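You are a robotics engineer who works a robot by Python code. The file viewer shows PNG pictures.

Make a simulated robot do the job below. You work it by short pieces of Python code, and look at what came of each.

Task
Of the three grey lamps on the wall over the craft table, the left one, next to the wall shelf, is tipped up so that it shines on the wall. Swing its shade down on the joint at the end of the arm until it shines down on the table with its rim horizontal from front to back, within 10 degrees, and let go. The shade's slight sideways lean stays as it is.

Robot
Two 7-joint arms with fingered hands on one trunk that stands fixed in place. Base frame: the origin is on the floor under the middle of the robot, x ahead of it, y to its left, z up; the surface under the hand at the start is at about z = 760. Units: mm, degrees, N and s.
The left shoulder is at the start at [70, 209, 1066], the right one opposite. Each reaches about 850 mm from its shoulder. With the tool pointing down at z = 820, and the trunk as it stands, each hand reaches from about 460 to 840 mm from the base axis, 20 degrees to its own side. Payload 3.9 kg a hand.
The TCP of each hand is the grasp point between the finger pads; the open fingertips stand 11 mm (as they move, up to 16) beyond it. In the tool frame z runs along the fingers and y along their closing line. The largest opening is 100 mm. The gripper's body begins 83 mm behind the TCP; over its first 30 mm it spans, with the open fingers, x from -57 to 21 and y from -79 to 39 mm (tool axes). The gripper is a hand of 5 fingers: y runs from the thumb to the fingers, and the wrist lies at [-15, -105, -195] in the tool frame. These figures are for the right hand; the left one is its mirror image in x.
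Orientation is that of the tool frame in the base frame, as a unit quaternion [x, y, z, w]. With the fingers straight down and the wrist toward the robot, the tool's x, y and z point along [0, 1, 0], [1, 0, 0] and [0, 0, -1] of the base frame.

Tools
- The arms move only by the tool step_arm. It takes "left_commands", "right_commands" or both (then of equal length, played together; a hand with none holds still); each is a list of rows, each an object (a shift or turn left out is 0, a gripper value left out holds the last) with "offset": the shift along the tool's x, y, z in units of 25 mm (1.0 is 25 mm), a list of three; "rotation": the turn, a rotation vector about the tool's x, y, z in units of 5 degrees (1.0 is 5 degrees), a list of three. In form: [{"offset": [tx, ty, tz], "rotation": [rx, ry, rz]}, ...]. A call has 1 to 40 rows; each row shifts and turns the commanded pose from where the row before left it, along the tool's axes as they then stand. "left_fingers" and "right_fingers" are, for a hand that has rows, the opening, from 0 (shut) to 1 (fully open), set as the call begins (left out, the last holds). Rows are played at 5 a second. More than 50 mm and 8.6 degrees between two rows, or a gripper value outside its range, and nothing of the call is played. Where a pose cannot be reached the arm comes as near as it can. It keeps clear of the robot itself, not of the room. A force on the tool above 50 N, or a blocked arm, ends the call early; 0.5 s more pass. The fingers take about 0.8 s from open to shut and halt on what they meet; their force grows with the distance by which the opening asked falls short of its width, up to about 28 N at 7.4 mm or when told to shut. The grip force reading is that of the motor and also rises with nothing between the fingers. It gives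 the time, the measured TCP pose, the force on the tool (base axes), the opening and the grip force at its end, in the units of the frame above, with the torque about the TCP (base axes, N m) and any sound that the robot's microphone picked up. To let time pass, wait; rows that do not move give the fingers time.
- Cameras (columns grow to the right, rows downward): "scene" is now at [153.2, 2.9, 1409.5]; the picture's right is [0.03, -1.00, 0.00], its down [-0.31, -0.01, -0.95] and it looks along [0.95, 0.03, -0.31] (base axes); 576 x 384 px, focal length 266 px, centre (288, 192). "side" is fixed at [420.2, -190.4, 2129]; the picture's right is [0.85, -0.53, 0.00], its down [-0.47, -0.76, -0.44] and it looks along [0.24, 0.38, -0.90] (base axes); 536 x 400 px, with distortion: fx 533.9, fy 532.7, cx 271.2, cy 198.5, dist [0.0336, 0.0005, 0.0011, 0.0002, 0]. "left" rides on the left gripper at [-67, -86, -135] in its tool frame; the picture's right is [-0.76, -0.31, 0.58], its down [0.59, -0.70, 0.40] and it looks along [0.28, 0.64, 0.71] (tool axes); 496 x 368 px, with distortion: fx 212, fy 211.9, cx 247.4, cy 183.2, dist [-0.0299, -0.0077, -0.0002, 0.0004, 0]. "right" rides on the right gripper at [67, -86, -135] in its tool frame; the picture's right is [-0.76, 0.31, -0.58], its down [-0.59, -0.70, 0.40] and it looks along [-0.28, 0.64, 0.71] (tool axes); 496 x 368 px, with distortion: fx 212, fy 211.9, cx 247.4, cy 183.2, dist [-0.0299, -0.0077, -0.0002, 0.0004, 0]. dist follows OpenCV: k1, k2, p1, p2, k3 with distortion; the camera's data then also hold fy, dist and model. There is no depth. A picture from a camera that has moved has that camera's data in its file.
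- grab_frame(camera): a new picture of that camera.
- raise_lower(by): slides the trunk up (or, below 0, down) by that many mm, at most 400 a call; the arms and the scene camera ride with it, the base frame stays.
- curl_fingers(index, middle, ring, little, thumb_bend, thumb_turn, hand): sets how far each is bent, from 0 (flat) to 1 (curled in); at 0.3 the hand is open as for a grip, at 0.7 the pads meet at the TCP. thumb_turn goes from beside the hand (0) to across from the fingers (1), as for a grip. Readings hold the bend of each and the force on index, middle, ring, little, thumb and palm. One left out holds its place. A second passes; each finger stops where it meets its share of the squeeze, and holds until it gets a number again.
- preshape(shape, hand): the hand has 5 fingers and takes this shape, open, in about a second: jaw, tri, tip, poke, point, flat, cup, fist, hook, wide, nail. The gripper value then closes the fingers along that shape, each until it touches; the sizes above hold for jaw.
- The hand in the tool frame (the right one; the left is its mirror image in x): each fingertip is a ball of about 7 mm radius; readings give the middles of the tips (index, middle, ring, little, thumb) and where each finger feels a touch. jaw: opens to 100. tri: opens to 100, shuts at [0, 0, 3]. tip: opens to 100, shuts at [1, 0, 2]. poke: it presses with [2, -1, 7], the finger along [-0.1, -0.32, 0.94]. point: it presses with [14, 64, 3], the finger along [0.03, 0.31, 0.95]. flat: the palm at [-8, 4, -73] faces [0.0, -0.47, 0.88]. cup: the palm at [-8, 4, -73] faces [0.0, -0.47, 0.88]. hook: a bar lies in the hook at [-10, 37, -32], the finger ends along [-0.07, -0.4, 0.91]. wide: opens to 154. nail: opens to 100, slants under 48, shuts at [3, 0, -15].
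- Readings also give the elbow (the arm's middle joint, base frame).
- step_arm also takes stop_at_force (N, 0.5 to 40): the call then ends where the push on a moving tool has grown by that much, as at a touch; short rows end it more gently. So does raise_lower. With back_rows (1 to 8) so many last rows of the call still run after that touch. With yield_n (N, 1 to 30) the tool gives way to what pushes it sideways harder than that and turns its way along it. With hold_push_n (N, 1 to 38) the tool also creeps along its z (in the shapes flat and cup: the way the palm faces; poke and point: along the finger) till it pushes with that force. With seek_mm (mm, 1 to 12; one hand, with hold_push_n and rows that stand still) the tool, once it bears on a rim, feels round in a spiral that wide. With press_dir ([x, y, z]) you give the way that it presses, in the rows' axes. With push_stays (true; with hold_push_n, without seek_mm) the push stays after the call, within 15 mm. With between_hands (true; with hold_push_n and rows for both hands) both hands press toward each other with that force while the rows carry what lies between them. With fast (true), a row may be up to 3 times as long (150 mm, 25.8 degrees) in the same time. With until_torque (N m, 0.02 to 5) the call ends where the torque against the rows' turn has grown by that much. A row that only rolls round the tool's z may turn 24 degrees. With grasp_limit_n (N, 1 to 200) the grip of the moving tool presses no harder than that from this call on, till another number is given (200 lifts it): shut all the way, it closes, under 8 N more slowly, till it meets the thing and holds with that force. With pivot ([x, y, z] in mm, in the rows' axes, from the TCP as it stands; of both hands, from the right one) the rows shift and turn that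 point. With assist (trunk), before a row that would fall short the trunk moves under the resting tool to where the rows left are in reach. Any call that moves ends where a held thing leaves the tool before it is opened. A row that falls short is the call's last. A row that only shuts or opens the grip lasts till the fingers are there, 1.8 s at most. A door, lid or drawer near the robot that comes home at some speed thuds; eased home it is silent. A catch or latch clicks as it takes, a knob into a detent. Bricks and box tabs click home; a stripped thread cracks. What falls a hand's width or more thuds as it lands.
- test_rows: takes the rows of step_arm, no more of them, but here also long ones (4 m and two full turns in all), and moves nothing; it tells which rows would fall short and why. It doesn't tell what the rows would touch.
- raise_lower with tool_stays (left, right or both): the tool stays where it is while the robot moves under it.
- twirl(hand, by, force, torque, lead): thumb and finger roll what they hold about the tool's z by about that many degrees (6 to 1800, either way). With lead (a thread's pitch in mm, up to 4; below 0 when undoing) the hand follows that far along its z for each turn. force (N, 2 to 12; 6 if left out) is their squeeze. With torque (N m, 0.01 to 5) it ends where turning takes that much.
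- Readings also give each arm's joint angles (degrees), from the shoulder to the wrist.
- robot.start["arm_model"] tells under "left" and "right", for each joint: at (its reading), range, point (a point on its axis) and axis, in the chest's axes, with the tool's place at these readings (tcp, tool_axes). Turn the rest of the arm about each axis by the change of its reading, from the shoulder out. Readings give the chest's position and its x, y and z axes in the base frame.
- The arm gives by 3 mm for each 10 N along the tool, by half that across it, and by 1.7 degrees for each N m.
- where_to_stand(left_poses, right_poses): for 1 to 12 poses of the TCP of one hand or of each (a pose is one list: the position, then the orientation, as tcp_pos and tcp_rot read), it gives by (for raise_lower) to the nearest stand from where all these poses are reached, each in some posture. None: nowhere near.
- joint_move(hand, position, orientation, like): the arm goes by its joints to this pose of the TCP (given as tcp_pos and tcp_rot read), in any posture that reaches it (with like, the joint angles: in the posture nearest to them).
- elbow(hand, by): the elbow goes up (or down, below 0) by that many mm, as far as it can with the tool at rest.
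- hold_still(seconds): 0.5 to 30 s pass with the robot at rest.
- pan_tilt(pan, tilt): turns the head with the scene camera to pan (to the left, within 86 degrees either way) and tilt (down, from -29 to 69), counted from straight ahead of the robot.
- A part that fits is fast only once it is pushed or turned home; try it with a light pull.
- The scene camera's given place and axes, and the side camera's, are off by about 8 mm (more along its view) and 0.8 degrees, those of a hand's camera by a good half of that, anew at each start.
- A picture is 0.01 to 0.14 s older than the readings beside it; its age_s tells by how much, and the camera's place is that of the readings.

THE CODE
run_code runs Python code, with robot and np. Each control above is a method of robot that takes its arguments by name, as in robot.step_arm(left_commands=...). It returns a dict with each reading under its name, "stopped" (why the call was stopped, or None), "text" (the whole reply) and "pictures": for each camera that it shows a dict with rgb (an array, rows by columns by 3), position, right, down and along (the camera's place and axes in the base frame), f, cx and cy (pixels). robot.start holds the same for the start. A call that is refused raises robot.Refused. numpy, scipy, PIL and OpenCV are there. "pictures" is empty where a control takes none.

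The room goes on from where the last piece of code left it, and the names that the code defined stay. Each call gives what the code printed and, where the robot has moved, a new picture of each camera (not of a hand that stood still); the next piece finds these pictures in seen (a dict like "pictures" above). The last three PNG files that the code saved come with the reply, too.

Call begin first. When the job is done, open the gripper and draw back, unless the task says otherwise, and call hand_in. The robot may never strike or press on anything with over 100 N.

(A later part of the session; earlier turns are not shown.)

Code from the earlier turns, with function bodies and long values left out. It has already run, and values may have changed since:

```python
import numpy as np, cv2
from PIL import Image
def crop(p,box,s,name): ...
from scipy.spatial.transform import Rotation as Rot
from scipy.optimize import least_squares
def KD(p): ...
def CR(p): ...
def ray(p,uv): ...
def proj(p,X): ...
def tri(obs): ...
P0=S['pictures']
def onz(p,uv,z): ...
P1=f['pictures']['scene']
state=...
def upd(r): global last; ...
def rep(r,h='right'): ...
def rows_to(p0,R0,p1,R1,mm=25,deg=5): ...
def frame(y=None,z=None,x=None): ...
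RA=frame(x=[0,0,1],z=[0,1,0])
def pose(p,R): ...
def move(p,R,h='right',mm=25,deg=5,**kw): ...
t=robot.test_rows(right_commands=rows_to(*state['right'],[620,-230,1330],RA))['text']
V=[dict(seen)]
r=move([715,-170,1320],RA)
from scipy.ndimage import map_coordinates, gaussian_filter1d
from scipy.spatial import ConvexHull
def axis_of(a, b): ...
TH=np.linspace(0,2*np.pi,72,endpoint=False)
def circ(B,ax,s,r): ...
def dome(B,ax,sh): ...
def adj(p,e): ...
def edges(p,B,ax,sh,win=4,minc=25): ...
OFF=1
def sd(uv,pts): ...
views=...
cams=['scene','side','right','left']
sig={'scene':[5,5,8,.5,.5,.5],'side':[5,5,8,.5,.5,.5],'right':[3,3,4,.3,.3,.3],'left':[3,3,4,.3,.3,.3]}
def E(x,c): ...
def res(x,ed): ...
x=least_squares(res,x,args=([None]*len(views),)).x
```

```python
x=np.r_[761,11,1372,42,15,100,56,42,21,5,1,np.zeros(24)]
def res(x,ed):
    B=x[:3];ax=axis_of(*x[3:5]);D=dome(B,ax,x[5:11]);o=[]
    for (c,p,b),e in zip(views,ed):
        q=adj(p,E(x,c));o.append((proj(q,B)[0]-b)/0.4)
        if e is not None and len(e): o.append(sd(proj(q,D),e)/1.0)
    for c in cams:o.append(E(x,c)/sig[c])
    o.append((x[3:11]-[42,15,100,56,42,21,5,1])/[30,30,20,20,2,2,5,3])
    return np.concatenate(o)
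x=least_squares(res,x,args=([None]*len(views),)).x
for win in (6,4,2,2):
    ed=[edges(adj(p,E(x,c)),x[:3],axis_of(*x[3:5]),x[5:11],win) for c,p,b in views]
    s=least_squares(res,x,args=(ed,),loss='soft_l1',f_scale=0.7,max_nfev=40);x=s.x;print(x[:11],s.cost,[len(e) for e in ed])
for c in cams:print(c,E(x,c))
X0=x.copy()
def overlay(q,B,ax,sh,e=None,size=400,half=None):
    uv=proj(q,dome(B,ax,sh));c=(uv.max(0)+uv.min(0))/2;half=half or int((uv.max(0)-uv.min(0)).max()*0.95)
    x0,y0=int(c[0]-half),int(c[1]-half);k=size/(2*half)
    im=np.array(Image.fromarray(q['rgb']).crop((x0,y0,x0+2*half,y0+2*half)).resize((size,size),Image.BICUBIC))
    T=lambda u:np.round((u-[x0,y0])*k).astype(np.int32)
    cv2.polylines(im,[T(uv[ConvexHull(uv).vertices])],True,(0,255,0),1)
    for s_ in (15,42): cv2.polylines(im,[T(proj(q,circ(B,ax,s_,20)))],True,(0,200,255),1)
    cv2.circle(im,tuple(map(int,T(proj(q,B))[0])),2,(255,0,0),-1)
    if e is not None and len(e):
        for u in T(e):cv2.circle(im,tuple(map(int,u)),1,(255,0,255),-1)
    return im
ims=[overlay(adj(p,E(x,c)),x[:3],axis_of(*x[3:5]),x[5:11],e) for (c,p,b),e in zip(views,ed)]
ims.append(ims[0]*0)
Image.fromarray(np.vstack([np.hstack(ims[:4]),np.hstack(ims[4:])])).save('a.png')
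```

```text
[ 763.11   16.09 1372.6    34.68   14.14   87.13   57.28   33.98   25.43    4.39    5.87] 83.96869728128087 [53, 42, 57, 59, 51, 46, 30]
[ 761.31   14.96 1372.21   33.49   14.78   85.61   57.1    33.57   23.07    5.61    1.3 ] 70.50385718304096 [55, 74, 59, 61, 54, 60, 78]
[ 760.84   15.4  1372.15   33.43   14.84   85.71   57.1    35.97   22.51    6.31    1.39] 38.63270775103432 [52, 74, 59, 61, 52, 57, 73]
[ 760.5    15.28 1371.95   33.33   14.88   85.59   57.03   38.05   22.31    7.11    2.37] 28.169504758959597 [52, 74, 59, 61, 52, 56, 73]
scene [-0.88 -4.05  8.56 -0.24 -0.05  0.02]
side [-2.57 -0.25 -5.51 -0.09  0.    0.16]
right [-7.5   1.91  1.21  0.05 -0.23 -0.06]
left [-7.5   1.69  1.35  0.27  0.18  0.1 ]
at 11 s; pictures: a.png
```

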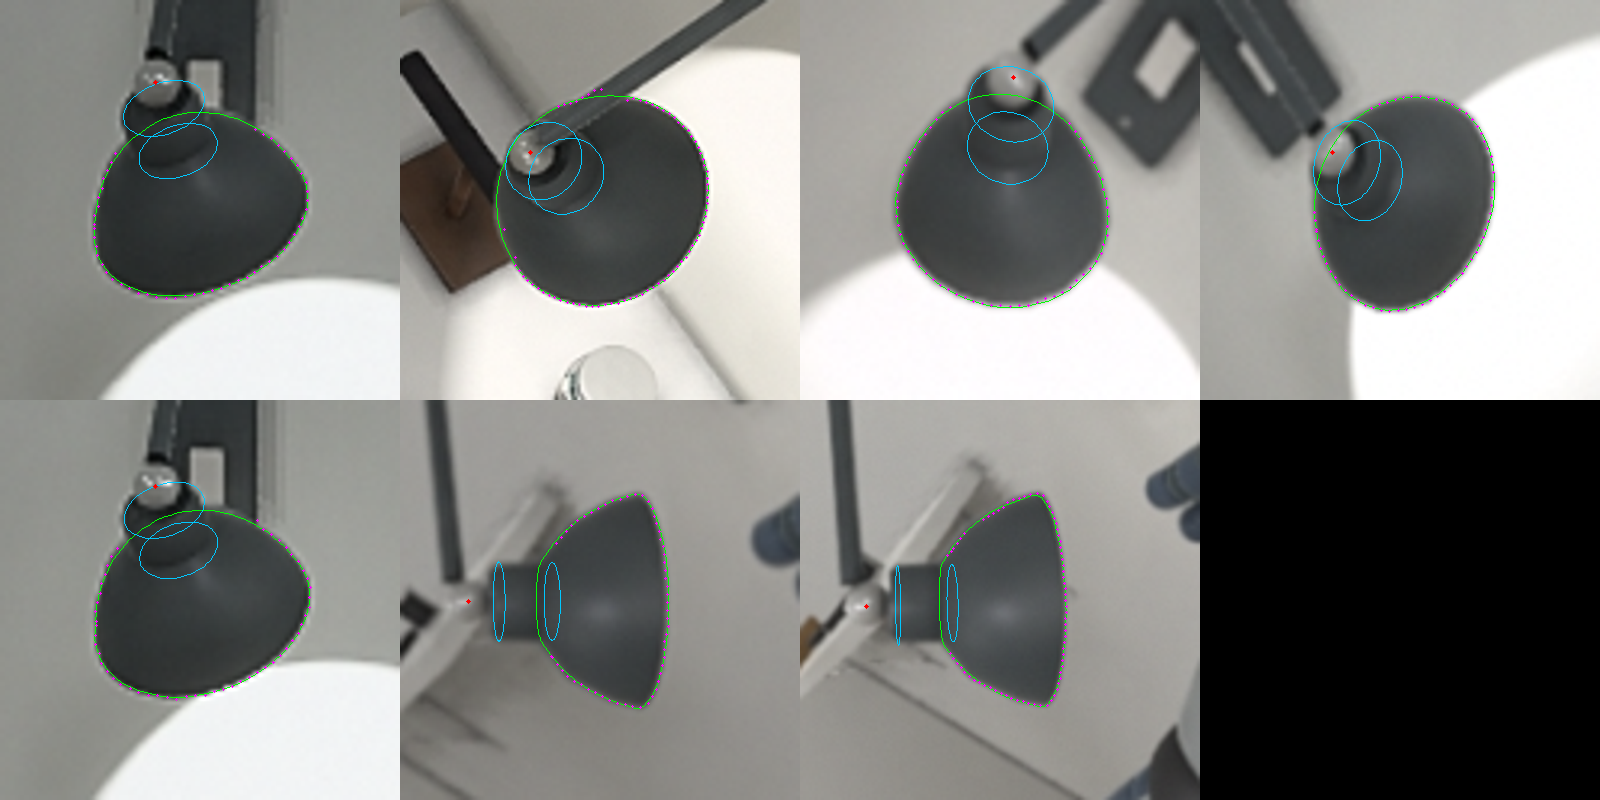

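```python
r=upd(robot.preshape(shape='wide',hand='right')); rep(r); print(r['right_fingertips'])
def grab(cs=('right','scene','side')): return {k:robot.grab_frame(camera=k)['pictures'][k] for k in cs}
G=grab()
def tips(r=None):
    r=r or last; return np.array(r['right_tcp_pos'])+Rot.from_quat(r['right_tcp_rot']).apply(r['right_fingertips'])
def tipview(G,x,size=560,T=None):
    T=tips() if T is None else T; ims=[]
    for c in ('scene','side','right'):
        q=adj(G[c],E(x,c));uv=proj(q,T);u0=proj(G[c],T);cc=(uv.max(0)+uv.min(0))/2;half=int((uv.max(0)-uv.min(0)).max()*.5+22)
        x0,y0=int(cc[0]-half),int(cc[1]-half);k=size/(2*half)
        im=np.array(Image.fromarray(q['rgb']).crop((x0,y0,x0+2*half,y0+2*half)).resize((size,size),Image.BICUBIC))
        for u,v,t in zip(uv,u0,T):
            rad=7*q['f']/((t-q['position'])@q['along'])*k
            cv2.circle(im,tuple(map(int,(u-[x0,y0])*k)),int(rad),(0,255,0),1)
            cv2.circle(im,tuple(map(int,(v-[x0,y0])*k)),int(rad),(255,0,0),1)
        ims.append(im)
    return np.hstack(ims)
Image.fromarray(tipview(G,X0)).save('a.png')
A=lambda p,c:adj(p,E(X0,c))
el=tri([(A(P0['scene'],'scene'),(240+367/6,20+225/6)),(A(P0['side'],'side'),(356+875/5,90+112/5)),(A(V[0]['right'],'right'),(140+197/6,60+130/6)),(A(V[1]['right'],'right'),(150.5,68))]);print('elbow',el)
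sw=tri([(A(P0['scene'],'scene'),(240+365/6,20+625/6)),(A(P0['side'],'side'),(356+818/5,90+335/5)),(A(V[0]['right'],'right'),(140+625/6,60+345/6)),(A(V[1]['right'],'right'),(60+912/5,90+130/5))]);print('switch',sw)
for Q in (el[0],sw[0]): d=Q-X0[:3];print(np.degrees(np.arctan2(d[1],d[0])))
```

```text
t 11.7 stopped None
  tcp_pos [713.1, -166.7, 1319.3]
  tcp_rot [0.5, 0.501, 0.499, -0.5]
  ft_force [0.2, -0.5, 1.0]
  torque [-0.01, 0.02, 0.04]
  finger_gap 152.6
  grasp_force 0.1
  bend [0.11, 0.14, 0.11, 0.0, 0.0, 1.0]
  finger forces [0.0, 0.0, 0.1, 0.1, 0.0, 0.1]
  joint angles [92.6, 45.4, 110.5, 58.1, -17.2, -53.4, 42.4]
  elbow [291.8, -395.3, 1194.4]
[[5.6, 81.8, -18.9], [-11.6, 81.6, -14.6], [-27.8, 83.0, -18.1], [-45.9, 74.2, -38.7], [-0.1, -84.3, -11.3]]
elbow (array([ 949.19,  -11.21, 1531.2 ]), array([1.71, 3.09, 0.22, 4.36]))
switch (array([1023.73,  -13.85, 1351.4 ]), array([2.39, 1.15, 1.31, 1.38]))
-7.990858751911159
-6.3148599761066535
at 12 s; pictures: scene, right, side, a.png
```

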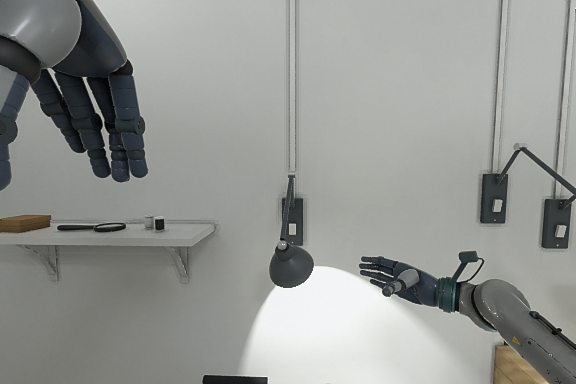

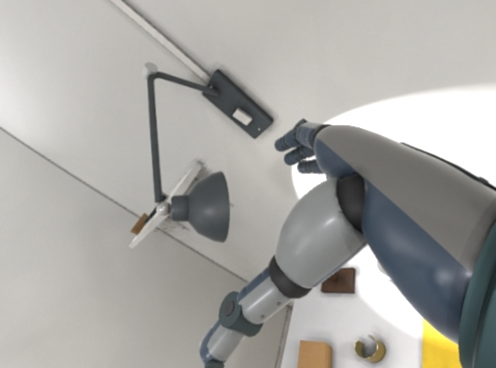

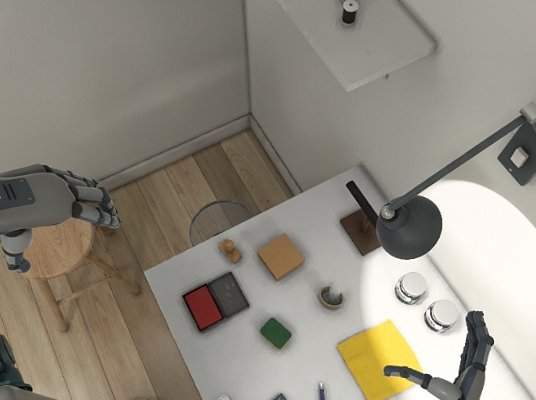

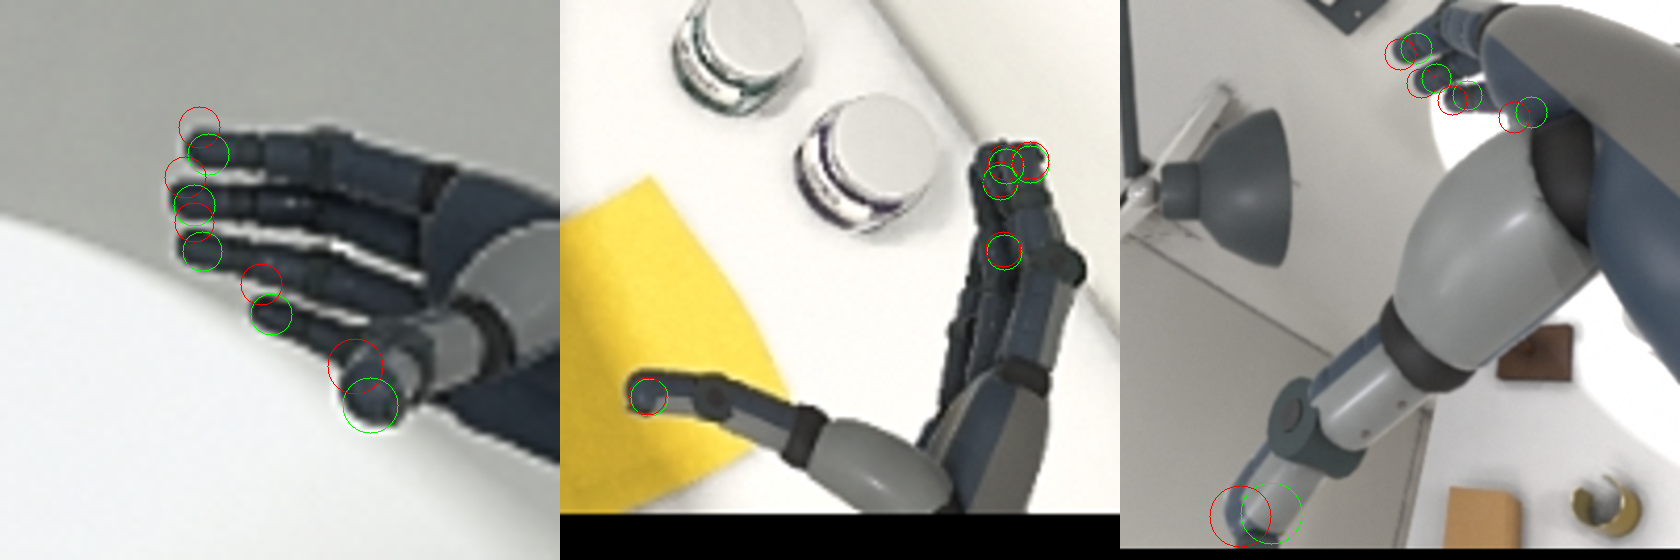

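```python
r=upd(robot.curl_fingers(index=0.34,middle=0.28,ring=0.14,little=0.1,thumb_bend=0.1,thumb_turn=0.0,hand='right')); rep(r); print(r['right_fingertips'])
B=np.array([760.5,14.5,1372.]); ax0=axis_of(*X0[3:5]); SH=X0[5:11]
yaw=np.radians(6); H=np.array([np.sin(yaw),np.cos(yaw),0]); F=np.array([np.cos(yaw),-np.sin(yaw),0])
def ang(ax): return np.degrees(np.arctan2(ax@F,-ax[2])), np.degrees(np.arcsin(-ax@H))
print('tilt, lean',ang(ax0))
def prof(s):
    L,R,s0,r0,c1,c2=SH;t=(s-s0)/(L-s0);return r0+(R-r0)*t+c1*4*t*(1-t)+c2*4*t*(1-t)*(1-2*t)
SS=np.linspace(SH[2],SH[0],60); PR_=np.vstack([np.c_[SS,prof(SS)],np.c_[np.linspace(13,38,20),np.full(20,20)]])
def clear(Pt,ax):
    d=np.atleast_2d(Pt)-B;s=d@ax;rr=np.linalg.norm(d-np.outer(s,ax),axis=1)
    return np.array([np.linalg.norm(PR_-[a,b],axis=1).min() for a,b in zip(s,rr)]),s,rr
def shade_frame(ax):
    n=np.cross(ax,H);n/=np.linalg.norm(n)
    if n@F<0:n=-n
    m=np.cross(-ax,n);return n,m
def contact_pose(psi,phi,gap,ax=ax0,sm=75,pitch=0):
    n,m=shade_frame(ax);ps,ph=np.radians([psi,phi])
    R=frame(x=-ax,z=n*np.sin(ps)+m*np.cos(ps))*Rot.from_rotvec([0,np.radians(pitch),0])
    rad=n*np.cos(ph)-m*np.sin(ph)
    tip=B+ax*sm+rad*(prof(sm)+7.5)+n*gap
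    return tip-R.apply(FT[1]),R
FT=np.array(r['right_fingertips'])
def swing(p,R,deg):
    Q=Rot.from_rotvec(H*np.radians(deg));return B+Q.apply(p-B),Q*R
for psi,phi in ((5,0),(10,5),(15,8),(20,10)):
    p,R=contact_pose(psi,phi,0)
    w=p+R.apply([-15,-105,-195])
    print(psi,p,'wrist',w,np.linalg.norm(w-[70,-209,1198]),clear(p+R.apply(np.vstack([FT,[-8,4,-73],[-8,25,-62],[-8,-20,-85]])),ax0)[0])
    print(robot.where_to_stand(right_poses=[pose(*contact_pose(psi,phi,12)),pose(*swing(p,R,17)),pose(*swing(p,R,36))])['text'])
```

```text
t 13.0 stopped None
  tcp_pos [713.0, -166.6, 1319.4]
  tcp_rot [0.5, 0.501, 0.499, -0.5]
  ft_force [0.6, 0.5, -0.5]
  torque [0.0, -0.02, 0.04]
  finger_gap 125.8
  grasp_force 0.1
  bend [0.25, 0.28, 0.13, 0.1, 0.09, 0.69]
  finger forces [0.1, 0.1, 0.0, 0.1, 0.0, 0.0]
  joint angles [92.6, 45.4, 110.5, 58.1, -17.2, -53.4, 42.4]
  elbow [291.8, -395.3, 1194.4]
[[7.6, 62.3, -2.6], [-11.5, 61.0, 3.2], [-29.6, 78.8, -10.4], [-50.9, 66.8, -30.9], [52.7, -69.4, -12.8]]
tilt, lean (np.float64(34.50048152687224), np.float64(11.532953724260098))
5 [ 794.48    0.26 1320.24] wrist [ 662.98 -171.3  1269.75] 598.4972226871043 [15.99  7.02 23.05 32.64 50.68 17.78 11.93 31.35]
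by: None
10 [ 794.64    0.26 1320.34] wrist [ 652.73 -159.08 1259.12] 588.0451427888157 [15.99  7.02 23.05 32.64 50.68 17.78 11.93 31.35]
by: None
15 [ 795.51    2.23 1320.29] wrist [ 644.33 -143.69 1248.7 ] 580.2490151172756 [15.81  7.02 22.65 32.17 50.62 15.79 10.03 29.47]
by: 0.0
20 [ 796.99    5.09 1320.36] wrist [ 637.75 -126.34 1238.85] 575.1859027380538 [15.55  7.02 22.04 31.51 50.77 12.83  7.17 26.7 ]
by: 0.0
at 13 s; pictures: scene, right, side
```

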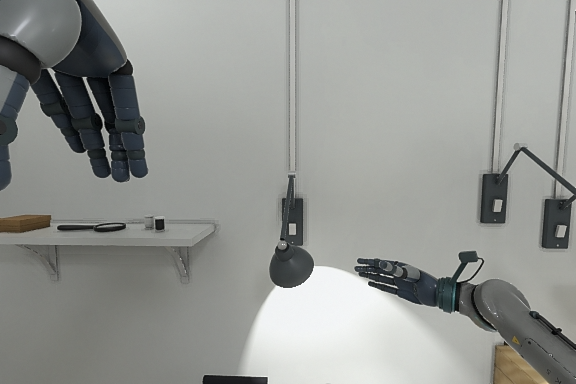

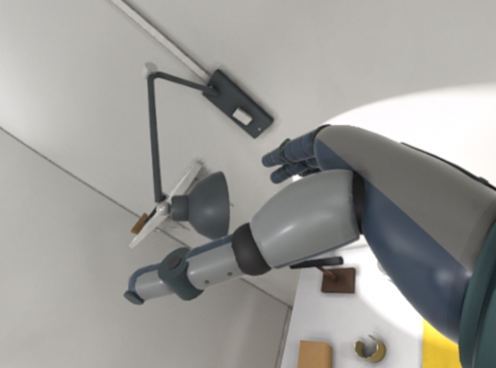

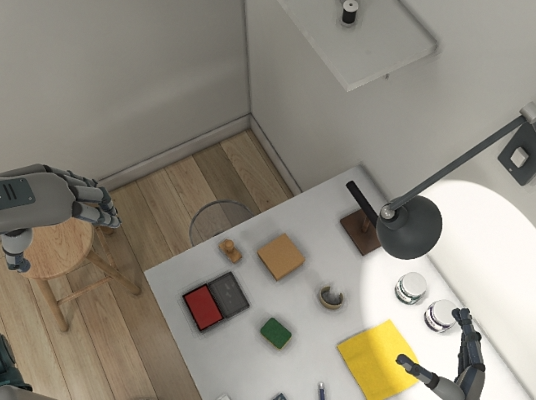

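```python
r=upd(robot.hold_still(seconds=1.5)); rep(r); print(r['right_fingertips'])
for psi,phi in ((10,5),(15,8)):
    p,R=contact_pose(psi,phi,0); pg,_=contact_pose(psi,phi,14)
    pre=pg-R.apply([0,0,1])*110
    rows=rows_to(*state['right'],pre,R)+rows_to(pre,R,pg,R)+rows_to(pg,R,p,R)
    for a in range(0,36,4): rows+=rows_to(*swing(p,R,a),*swing(p,R,a+4))
    print(psi,len(rows),robot.test_rows(right_commands=rows)['text'])
```

```text
t 14.5 stopped None
  tcp_pos [713.0, -166.6, 1319.4]
  tcp_rot [0.5, 0.501, 0.499, -0.5]
  ft_force [0.1, 0.3, -0.3]
  torque [-0.03, 0.04, 0.02]
  finger_gap 120.2
  grasp_force 0.0
  bend [0.36, 0.28, 0.13, 0.1, 0.03, 0.44]
  finger forces [0.1, 0.1, 0.0, 0.0, 0.0, 0.0]
  joint angles [92.6, 45.4, 110.5, 58.1, -17.2, -53.4, 42.4]
  elbow [291.8, -395.3, 1194.4]
[[5.9, 49.3, 2.7], [-11.0, 60.3, 3.3], [-29.6, 78.8, -10.4], [-50.9, 66.8, -30.9], [83.7, -54.7, -35.3]]
10 24 every row is in reach
right fingertips at the last pose, as now bent (base frame): [[808.0, -9.0, 1317.0], [818.0, -15.0, 1300.0], [832.0, -37.0, 1284.0], [814.0, -56.0, 1269.0], [702.0, -1.0, 1400.0]]
15 24 every row is in reach
right fingertips at the last pose, as now bent (base frame): [[808.0, -12.0, 1317.0], [818.0, -18.0, 1300.0], [830.0, -41.0, 1285.0], [811.0, -59.0, 1269.0], [702.0, 6.0, 1398.0]]
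at 14 s; pictures: scene, right, side
```

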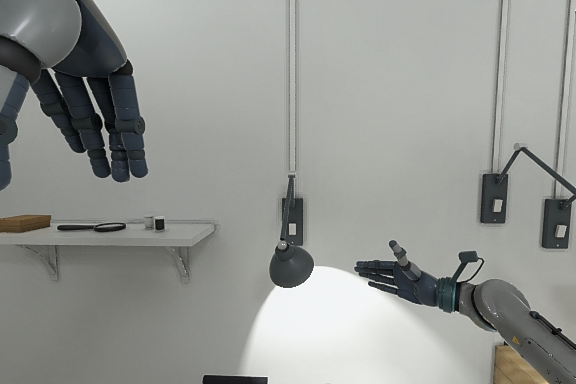

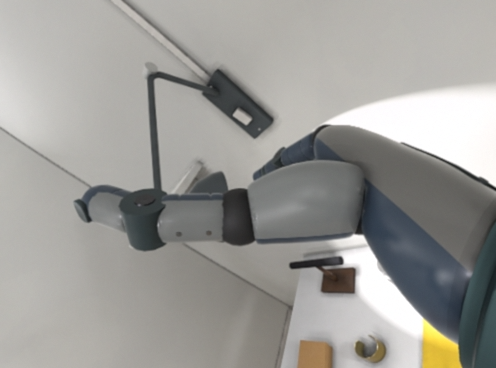

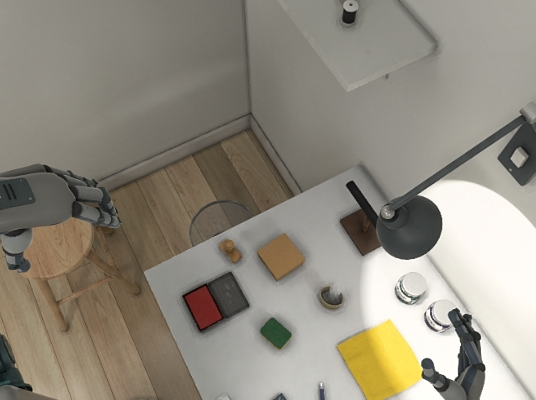

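```python
robot.curl_fingers(thumb_bend=0.05,thumb_turn=0.7,hand='right')
r=upd(robot.hold_still(seconds=2)); print(r['right_bend'],r['right_fingertips'])
FT=np.array(r['right_fingertips'])
pc,Rc=contact_pose(12,5,0); pg,_=contact_pose(12,5,14)
n0,m0=shade_frame(ax0)
pre=pg-m0*110
print(pc,pg,pre)
for k in np.linspace(0,1,6):
    q=pre+(pg-pre)*k;print(clear(q+Rc.apply(np.vstack([FT,[-8,4,-73],[-8,25,-62]])),ax0)[0])
r=move(pre,Rc,mm=15,deg=4); rep(r)
G=grab();Image.fromarray(tipview(G,X0)).save('a.png')
```

```text
[0.35, 0.28, 0.13, 0.1, 0.02, 0.75] [[5.5, 50.7, 1.1], [-11.0, 60.3, 3.3], [-29.6, 78.8, -10.4], [-50.9, 66.8, -30.9], [45.7, -66.7, -8.7]]
[ 796.09    1.84 1320.18] [ 807.57    0.64 1328.11] [ 783.91 -105.25 1346.23]
[ 80.03  80.98 103.4  114.08  79.52 121.99 117.62]
[ 62.35  63.3   85.79  95.44  63.96 100.17  96.09]
[46.16 47.35 69.56 77.95 50.62 78.43 74.76]
[32.33 34.06 55.34 62.22 40.41 56.9  53.81]
[22.21 24.59 43.97 49.14 33.65 35.86 33.6 ]
[17.44 20.18 36.47 39.84 32.98 15.11 14.11]
t 20.1 stopped None
  tcp_pos [787.9, -108.5, 1348.4]
  tcp_rot [0.445, 0.569, 0.665, -0.19]
  ft_force [0.5, 0.6, 0.3]
  torque [0.02, -0.01, -0.01]
  finger_gap 109.5
  grasp_force 0.1
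  bend [0.35, 0.28, 0.13, 0.1, 0.02, 0.75]
  finger forces [0.0, 0.1, 0.0, 0.1, 0.1, 0.1]
  joint angles [82.2, 28.8, 129.7, 53.9, -33.4, -22.9, -7.8]
  elbow [334.8, -327.6, 1160.6]
at 20 s; pictures: scene, right, side, a.png
```

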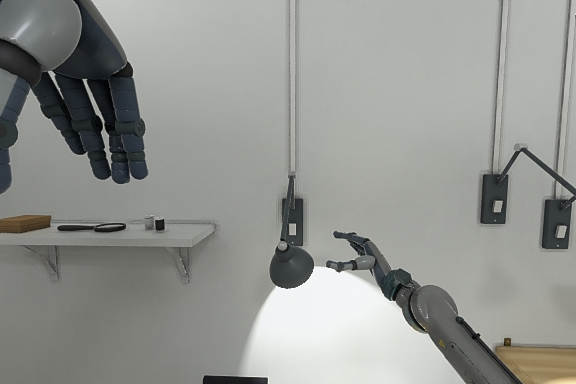

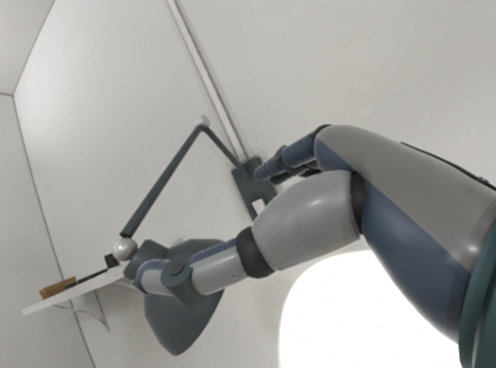

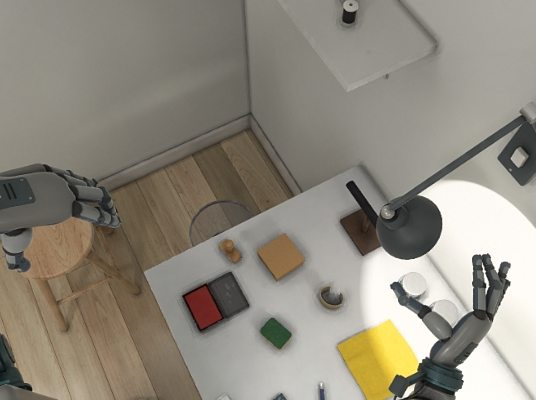

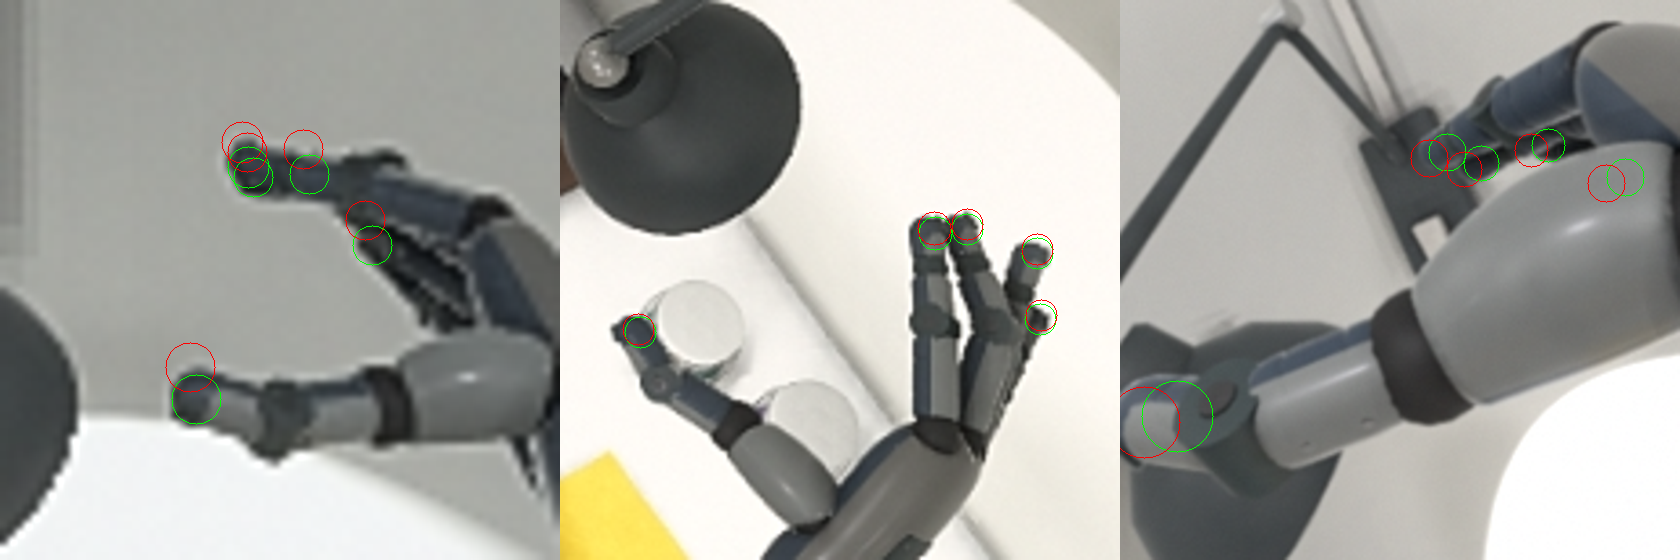

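```python
r=move(pg-m0*35,Rc,mm=8,deg=2,stop_at_force=4); rep(r); print('aim',pg-m0*35)
if not r['stopped']:
    r=move(pg,Rc,mm=5,deg=2,stop_at_force=3); rep(r); print('aim',pg)
print(clear(tips(),ax0))
G=grab();Image.fromarray(tipview(G,X0)).save('a.png')
```

```text
t 23.7 stopped None
  tcp_pos [799.0, -30.7, 1332.2]
  tcp_rot [0.447, 0.567, 0.666, -0.188]
  ft_force [-0.3, 0.8, 1.0]
  torque [0.04, 0.0, 0.02]
  finger_gap 109.5
  grasp_force 0.1
  bend [0.35, 0.28, 0.13, 0.1, 0.02, 0.75]
  finger forces [0.0, 0.1, 0.0, 0.1, 0.0, 0.0]
  joint angles [82.4, 19.9, 127.9, 50.8, -35.3, -15.4, -13.3]
  elbow [347.5, -283.3, 1158.1]
aim [ 800.04  -33.05 1333.87]
t 25.4 stopped None
  tcp_pos [808.2, -2.1, 1327.8]
  tcp_rot [0.446, 0.567, 0.666, -0.188]
  ft_force [0.1, 0.0, 0.1]
  torque [0.01, 0.0, -0.03]
  finger_gap 109.5
  grasp_force 0.1
  bend [0.35, 0.28, 0.13, 0.1, 0.02, 0.75]
  finger forces [0.0, 0.0, 0.1, 0.0, 0.0, 0.0]
  joint angles [82.9, 13.9, 130.0, 45.2, -35.2, -15.5, -17.3]
  elbow [354.0, -255.9, 1161.8]
aim [ 807.57    0.64 1328.11]
(array([17.57, 20.5 , 37.91, 41.96, 32.01]), array([ 59.81,  76.31,  94.94, 116.26,  19.56]), array([65.78, 75.55, 93.77, 85.66, 52.01]))
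at 25 s; pictures: scene, right, side, a.png
```

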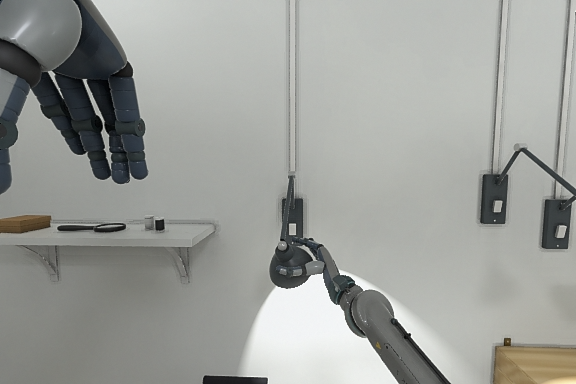

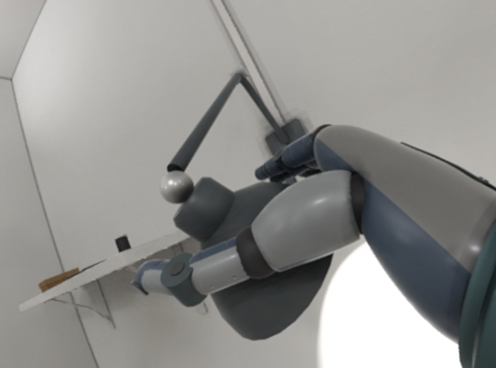

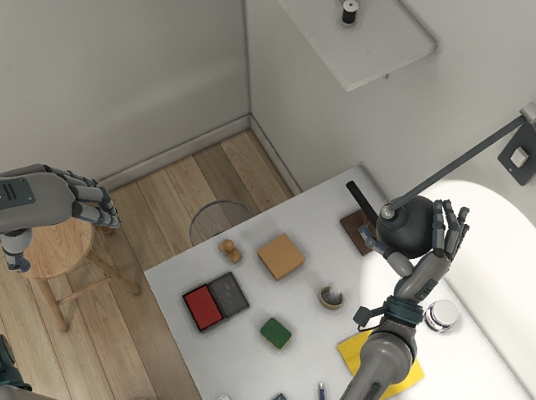

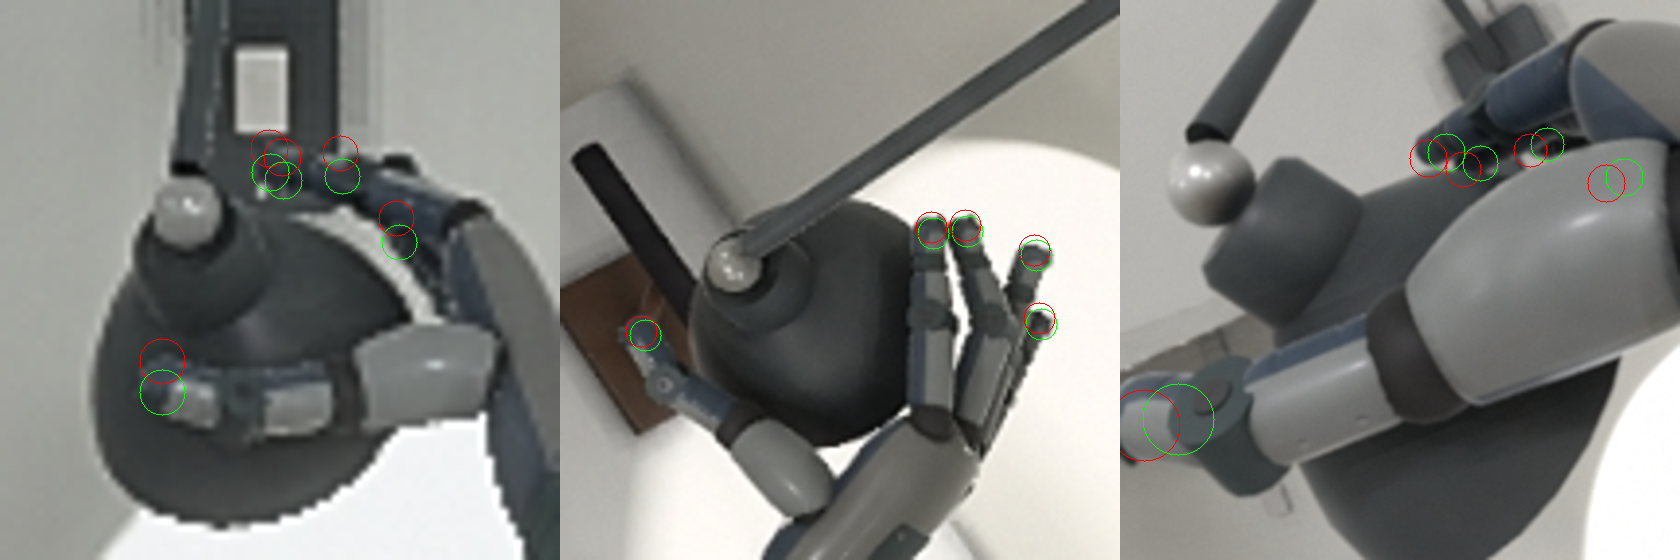

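```python
r=move(pc-n0*3,Rc,mm=2,deg=2,stop_at_force=2); rep(r); print('aim',pc-n0*3)
print(clear(tips(),ax0)); print(r['text'])
G=grab();Image.fromarray(tipview(G,X0)).save('a.png')
```

```text
t 27.8 stopped stopped in row 9 (right hand): the force on the tool changed by as much as was asked; the commanded pose now lies on the row's line, as far along as the tool got
  tcp_pos [795.3, -2.3, 1321.9]
  tcp_rot [0.446, 0.567, 0.667, -0.187]
  ft_force [2.5, -1.5, 2.9]
  torque [-0.08, -0.01, 0.01]
  finger_gap 107.5
  grasp_force 2.1
  bend [0.36, 0.28, 0.13, 0.1, 0.02, 0.75]
  finger forces [4.5, 0.0, 0.0, 0.0, 0.1, 0.0]
  joint angles [81.2, 17.6, 127.0, 52.2, -35.8, -11.2, -15.9]
  elbow [350.9, -273.8, 1151.6]
aim [ 793.64    2.1  1318.48]
(array([ 5.02,  8.91, 25.18, 33.8 , 43.02]), array([ 57.99,  74.87,  92.77, 114.1 ,  17.64]), array([50.27, 62.77, 81.16, 75.17, 65.7 ]))
t: 27.8
left_tcp_pos: [339.4, 137.2, 1542.3]
left_tcp_rot: [0.707, 0.707, 0.0, 0.001]
left_ft_force: [0.0, -0.3, 0.2]
left_torque: [0.02, -0.02, -0.02]
left_finger_gap: 99.7
left_grasp_force: 0.0
left_shape: jaw
left_bend: [0.3, 0.3, 0.3, 0.3, 0.3, 0.98]
left_finger forces: [0.0, 0.0, 0.0, 0.0, 0.0, 0.1]
left_fingertips: [[-5.7, 54.5, 0.0], [10.8, 56.5, 3.9], [27.6, 57.7, -0.7], [42.3, 54.9, -20.5], [0.0, -58.4, 3.5]]
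left_joint angles: [169.5, 22.4, 77.8, 52.7, 10.2, -160.1, 103.9]
left_elbow: [126.6, 291.7, 1448.2]
right_tcp_pos: [795.3, -2.3, 1321.9]
right_tcp_rot: [0.446, 0.567, 0.667, -0.187]
right_ft_force: [2.5, -1.5, 2.9]
right_torque: [-0.08, -0.01, 0.01]
right_finger_gap: 107.5
right_grasp_force: 2.1
right_shape: fingers
right_bend: [0.36, 0.28, 0.13, 0.1, 0.02, 0.75]
right_finger forces: [4.5, 0.0, 0.0, 0.0, 0.1, 0.0]
right_fingertips: [[5.2, 48.6, 1.9], [-11.7, 61.0, 3.7], [-29.6, 78.8, -10.4], [-50.9, 66.8, -30.9], [45.7, -66.7, -8.7]]
right_touch: [[3.7, 38.4, -12.0], -, -, -, -]
right_joint angles: [81.2, 17.6, 127.0, 52.2, -35.8, -11.2, -15.9]
right_elbow: [350.9, -273.8, 1151.6]
right joints allow a turn about the tool's z of: [80.0, -30.0]
trunk travel left (down, up): [-818.0, 22.0]
chest position: [-0.2, -0.0, 1175.0]
chest axes: [[1.0, -0.0001, -0.0001], [0.0001, 1.0, 0.0003], [0.0001, -0.0003, 1.0]]
head pan, tilt: [0.0, 5.1]
stopped in row 9 (right hand): the force on the tool changed by as much as was asked; the commanded pose now lies on the row's line, as far along as the tool got
at 28 s; pictures: scene, right, side, a.png
```

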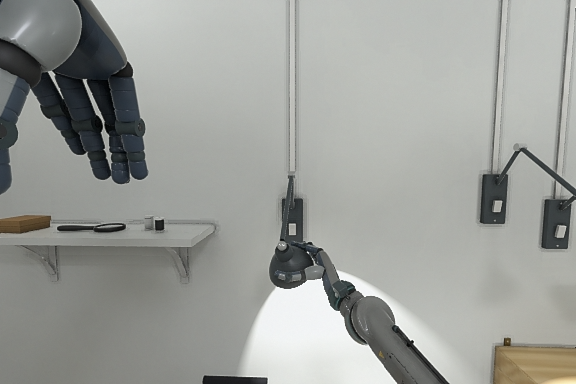

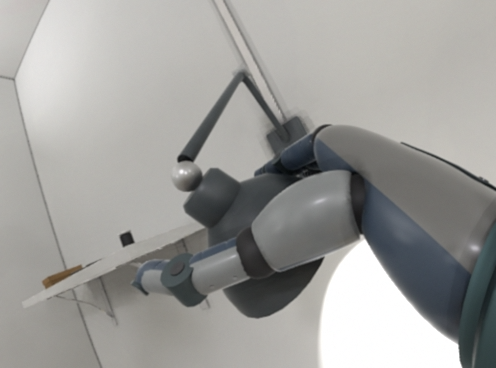

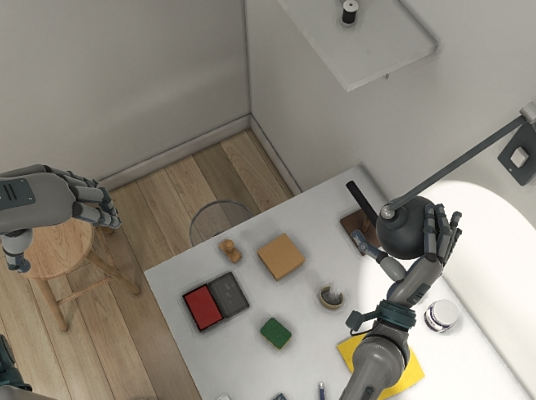

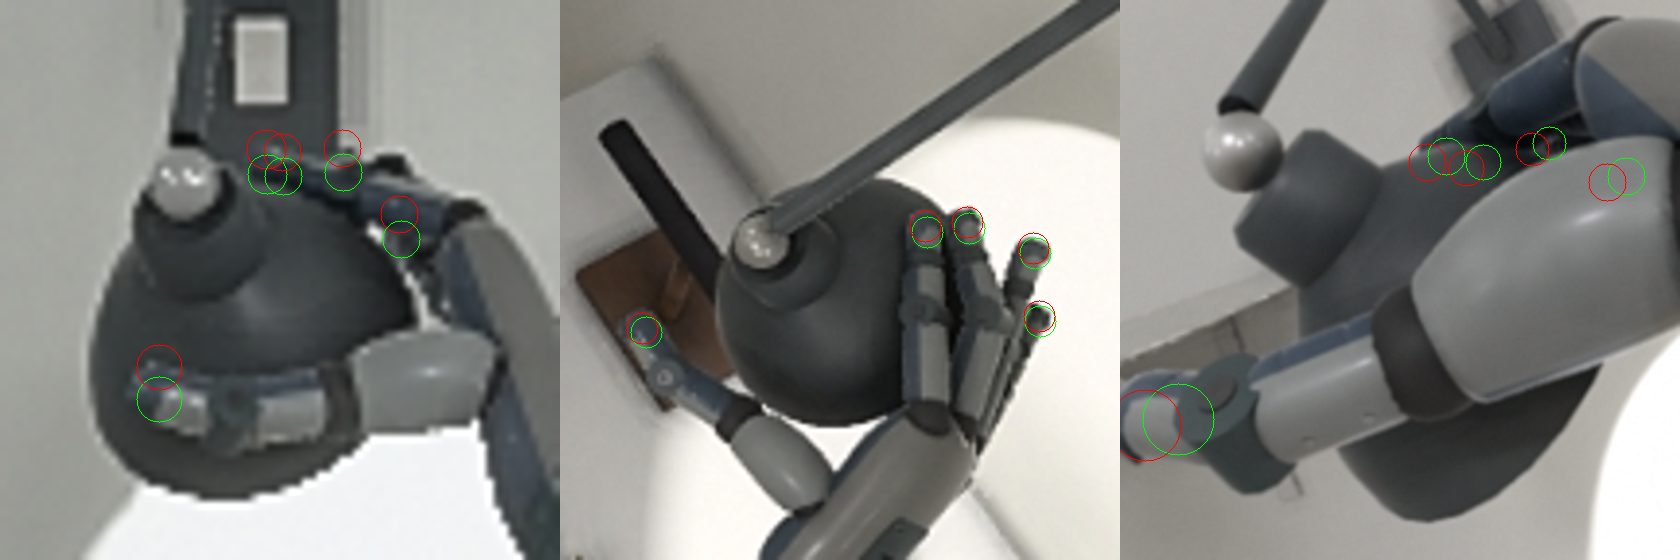

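```python
def fit_shade(G,a0,cs=('scene','side','left'),wins=(4,3,2),show=True,mask=None):
    a=np.array(a0,float);Q=[adj(G[c],E(X0,c)) for c in cs];B0=X0[:3]
    T=tips()
    hp=np.array(last['right_tcp_pos'])+state['right'][1].apply([[0,0,-110],[20,-35,-60],[0,50,-55],[-45,50,-65],[-10,-40,-130]])
    for win in wins:
        ed=[]
        for q,c in zip(Q,cs):
            e=edges(q,B0,axis_of(*a),SH,win)
            if len(e) and c!='right':
                uv=proj(q,np.vstack([T,hp]));HH=ConvexHull(uv)
                k=q['f']/np.linalg.norm(B0-q['position'])
                e=e[sd(uv,e)>12*k]
            ed.append(e)
        def f(a): 
            D=dome(B0,axis_of(*a),SH);return np.concatenate([sd(proj(q,D),e) for q,e in zip(Q,ed) if len(e)])
        s=least_squares(f,a,loss='soft_l1',f_scale=.4);a=s.x
    print('fit',a,'tilt,lean',np.array(ang(axis_of(*a))),'n',[len(e) for e in ed],'med',np.median(abs(s.fun)))
    if show: Image.fromarray(np.hstack([overlay(q,B0,axis_of(*a),SH,e,size=500) for q,e in zip(Q,ed)])).save('b.png')
    return a
G=grab(('scene','side','left','right'))
a1=fit_shade(G,X0[3:5])
def lever(r):
    p,R=state['right'];f=-np.array(r['right_ft_force']);t=-np.array(r['right_torque'])
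    M=t+np.cross((p-B)/1000,f);print('force on shade',f,'torque about ball: H',M@H,'F',M@F,'z',M[2])
lever(last)
```

```text
fit [30.93 14.88] tilt,lean [32.14 11.74] n [31, 15, 19] med 0.2141672452085288
force on shade [-2.5  1.5 -2.9] torque about ball: H 0.25618645383550126 F 0.17806669163880806 z 0.0001999999999999242
at 28 s; pictures: b.png
```

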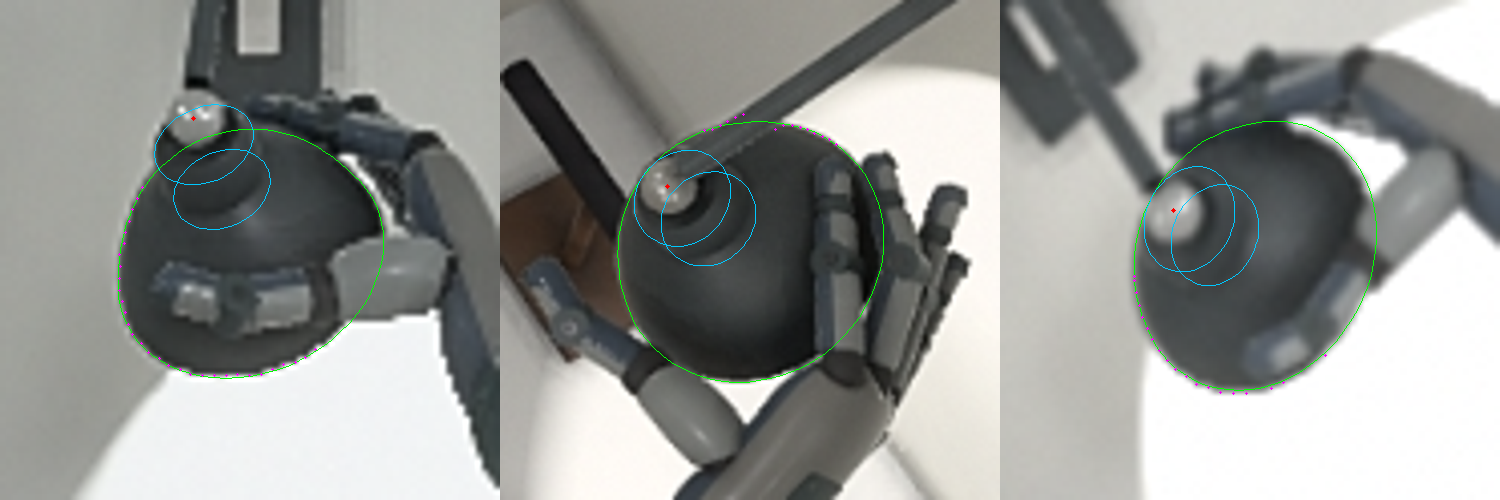

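```python
def do_swing(deg,step=1.5,stop=9):
    p,R=state['right'];n=int(np.ceil(abs(deg)/step));rows=[]
    for i in range(n): rows+=rows_to(*swing(p,R,deg*i/n),*swing(p,R,deg*(i+1)/n))
    rows+=[{'offset':[0,0,0]}]*3
    r=upd(robot.step_arm(right_commands=rows,stop_at_force=stop));rep(r);print(' touch',r.get('right_touch'),'aim',swing(p,R,deg)[0]);lever(r)
    return r
r=do_swing(8)
G=grab(('scene','side','left','right'))
a2=fit_shade(G,a1-[8,0])
```

```text
t 30.5 stopped None
  tcp_pos [787.6, 2.0, 1314.0]
  tcp_rot [0.493, 0.549, 0.635, -0.228]
  ft_force [0.7, -0.6, -0.2]
  torque [-0.01, 0.01, 0.0]
  finger_gap 112.8
  grasp_force 0.1
  bend [0.33, 0.28, 0.13, 0.1, 0.02, 0.75]
  finger forces [0.1, 0.0, 0.1, 0.0, 0.0, 0.0]
  joint angles [92.3, 25.2, 103.4, 58.8, -30.3, -2.4, 0.0]
  elbow [344.0, -303.2, 1195.3]
 touch None aim [ 788.01   -1.53 1317.33]
force on shade [-0.7  0.6  0.2] torque about ball: H 0.02946361532159485 F 0.039436249468998444 z 0.007510000000000015
fit [21.61 14.52] tilt,lean [22.93 12.24] n [33, 7, 27] med 0.24546239109264434
at 30 s; pictures: scene, right, side, b.png
```

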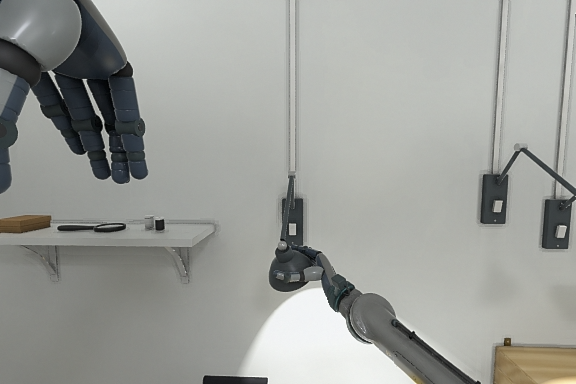

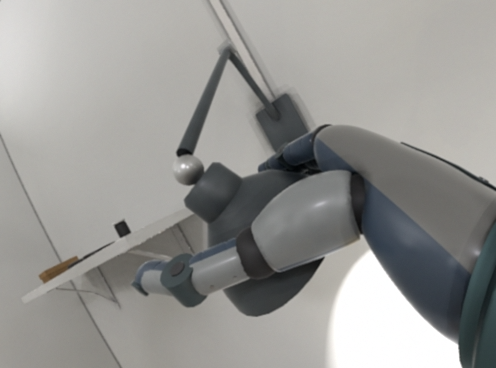

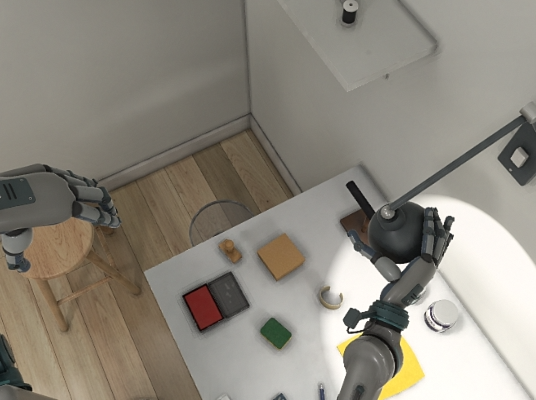

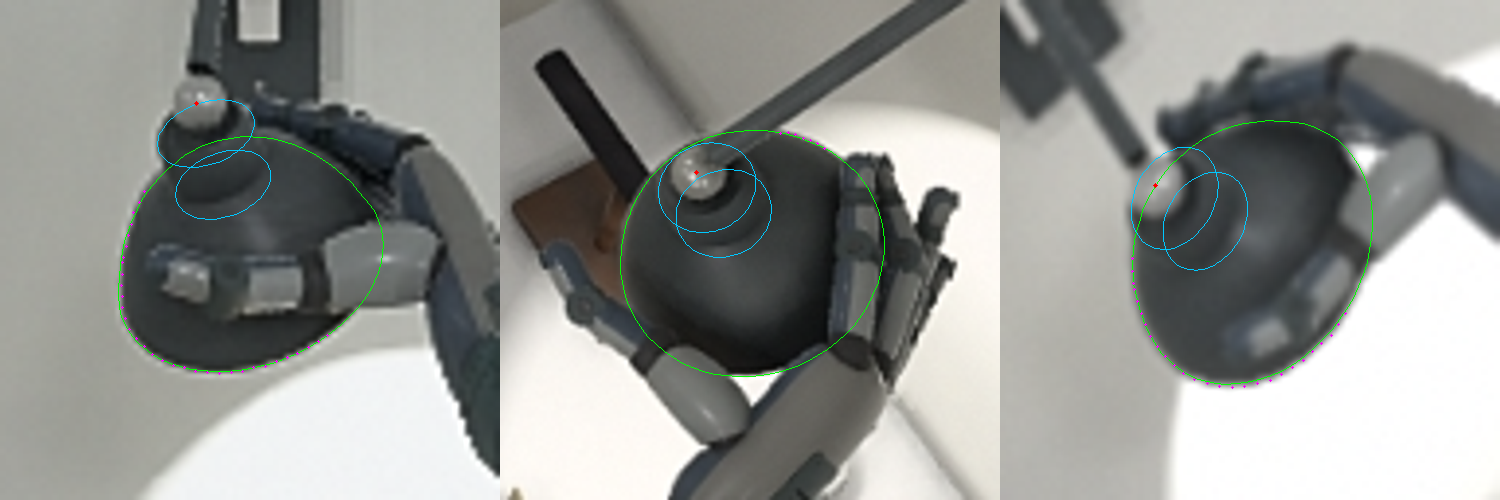

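```python
pt=np.array([795.3,-2.3,1321.9]);Rt=Rot.from_quat([0.446,0.567,0.667,-0.187])
def swing_to(a_from,a_to,step=1.5,stop=9):
    p,R=state['right'];n=int(np.ceil(abs(a_to-a_from)/step));rows=[]
    e=p-swing(pt,Rt,a_from)[0];prev=(p,R)
    for i in range(1,n+1):
        q,Rq=swing(pt,Rt,a_from+(a_to-a_from)*i/n);q=q+e*(1-i/n)
        rows+=rows_to(*prev,q,Rq);prev=(q,Rq)
    rows+=[{'offset':[0,0,0]}]*3
    r=upd(robot.step_arm(right_commands=rows,stop_at_force=stop));rep(r);print(' touch',r.get('right_touch'),'aim',prev[0]);lever(r)
    return r
r=swing_to(8,20)
G=grab(('scene','side','left','right'))
a3=fit_shade(G,a2-[11,0])
```

```text
t 33.2 stopped None
  tcp_pos [776.8, -1.2, 1315.1]
  tcp_rot [0.55, 0.514, 0.59, -0.293]
  ft_force [2.7, -2.0, 2.4]
  torque [-0.02, -0.02, 0.04]
  finger_gap 107.5
  grasp_force 2.0
  bend [0.36, 0.28, 0.13, 0.1, 0.02, 0.75]
  finger forces [3.7, 0.0, 0.0, 0.1, 0.0, 0.0]
  joint angles [111.0, 27.9, 74.9, 63.7, -14.9, -0.3, 15.7]
  elbow [324.6, -316.3, 1266.9]
 touch [[5.0, 39.6, -11.6], None, None, None, None] aim [ 776.08   -0.28 1312.48]
force on shade [-2.7  2.  -2.4] torque about ball: H 0.22950907412073748 F 0.14830218405755838 z -0.04979000000000009
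fit [14.45 13.75] tilt,lean [15.79 12.18] n [37, 8, 32] med 0.2536675747096524
at 33 s; pictures: scene, right, side, b.png
```

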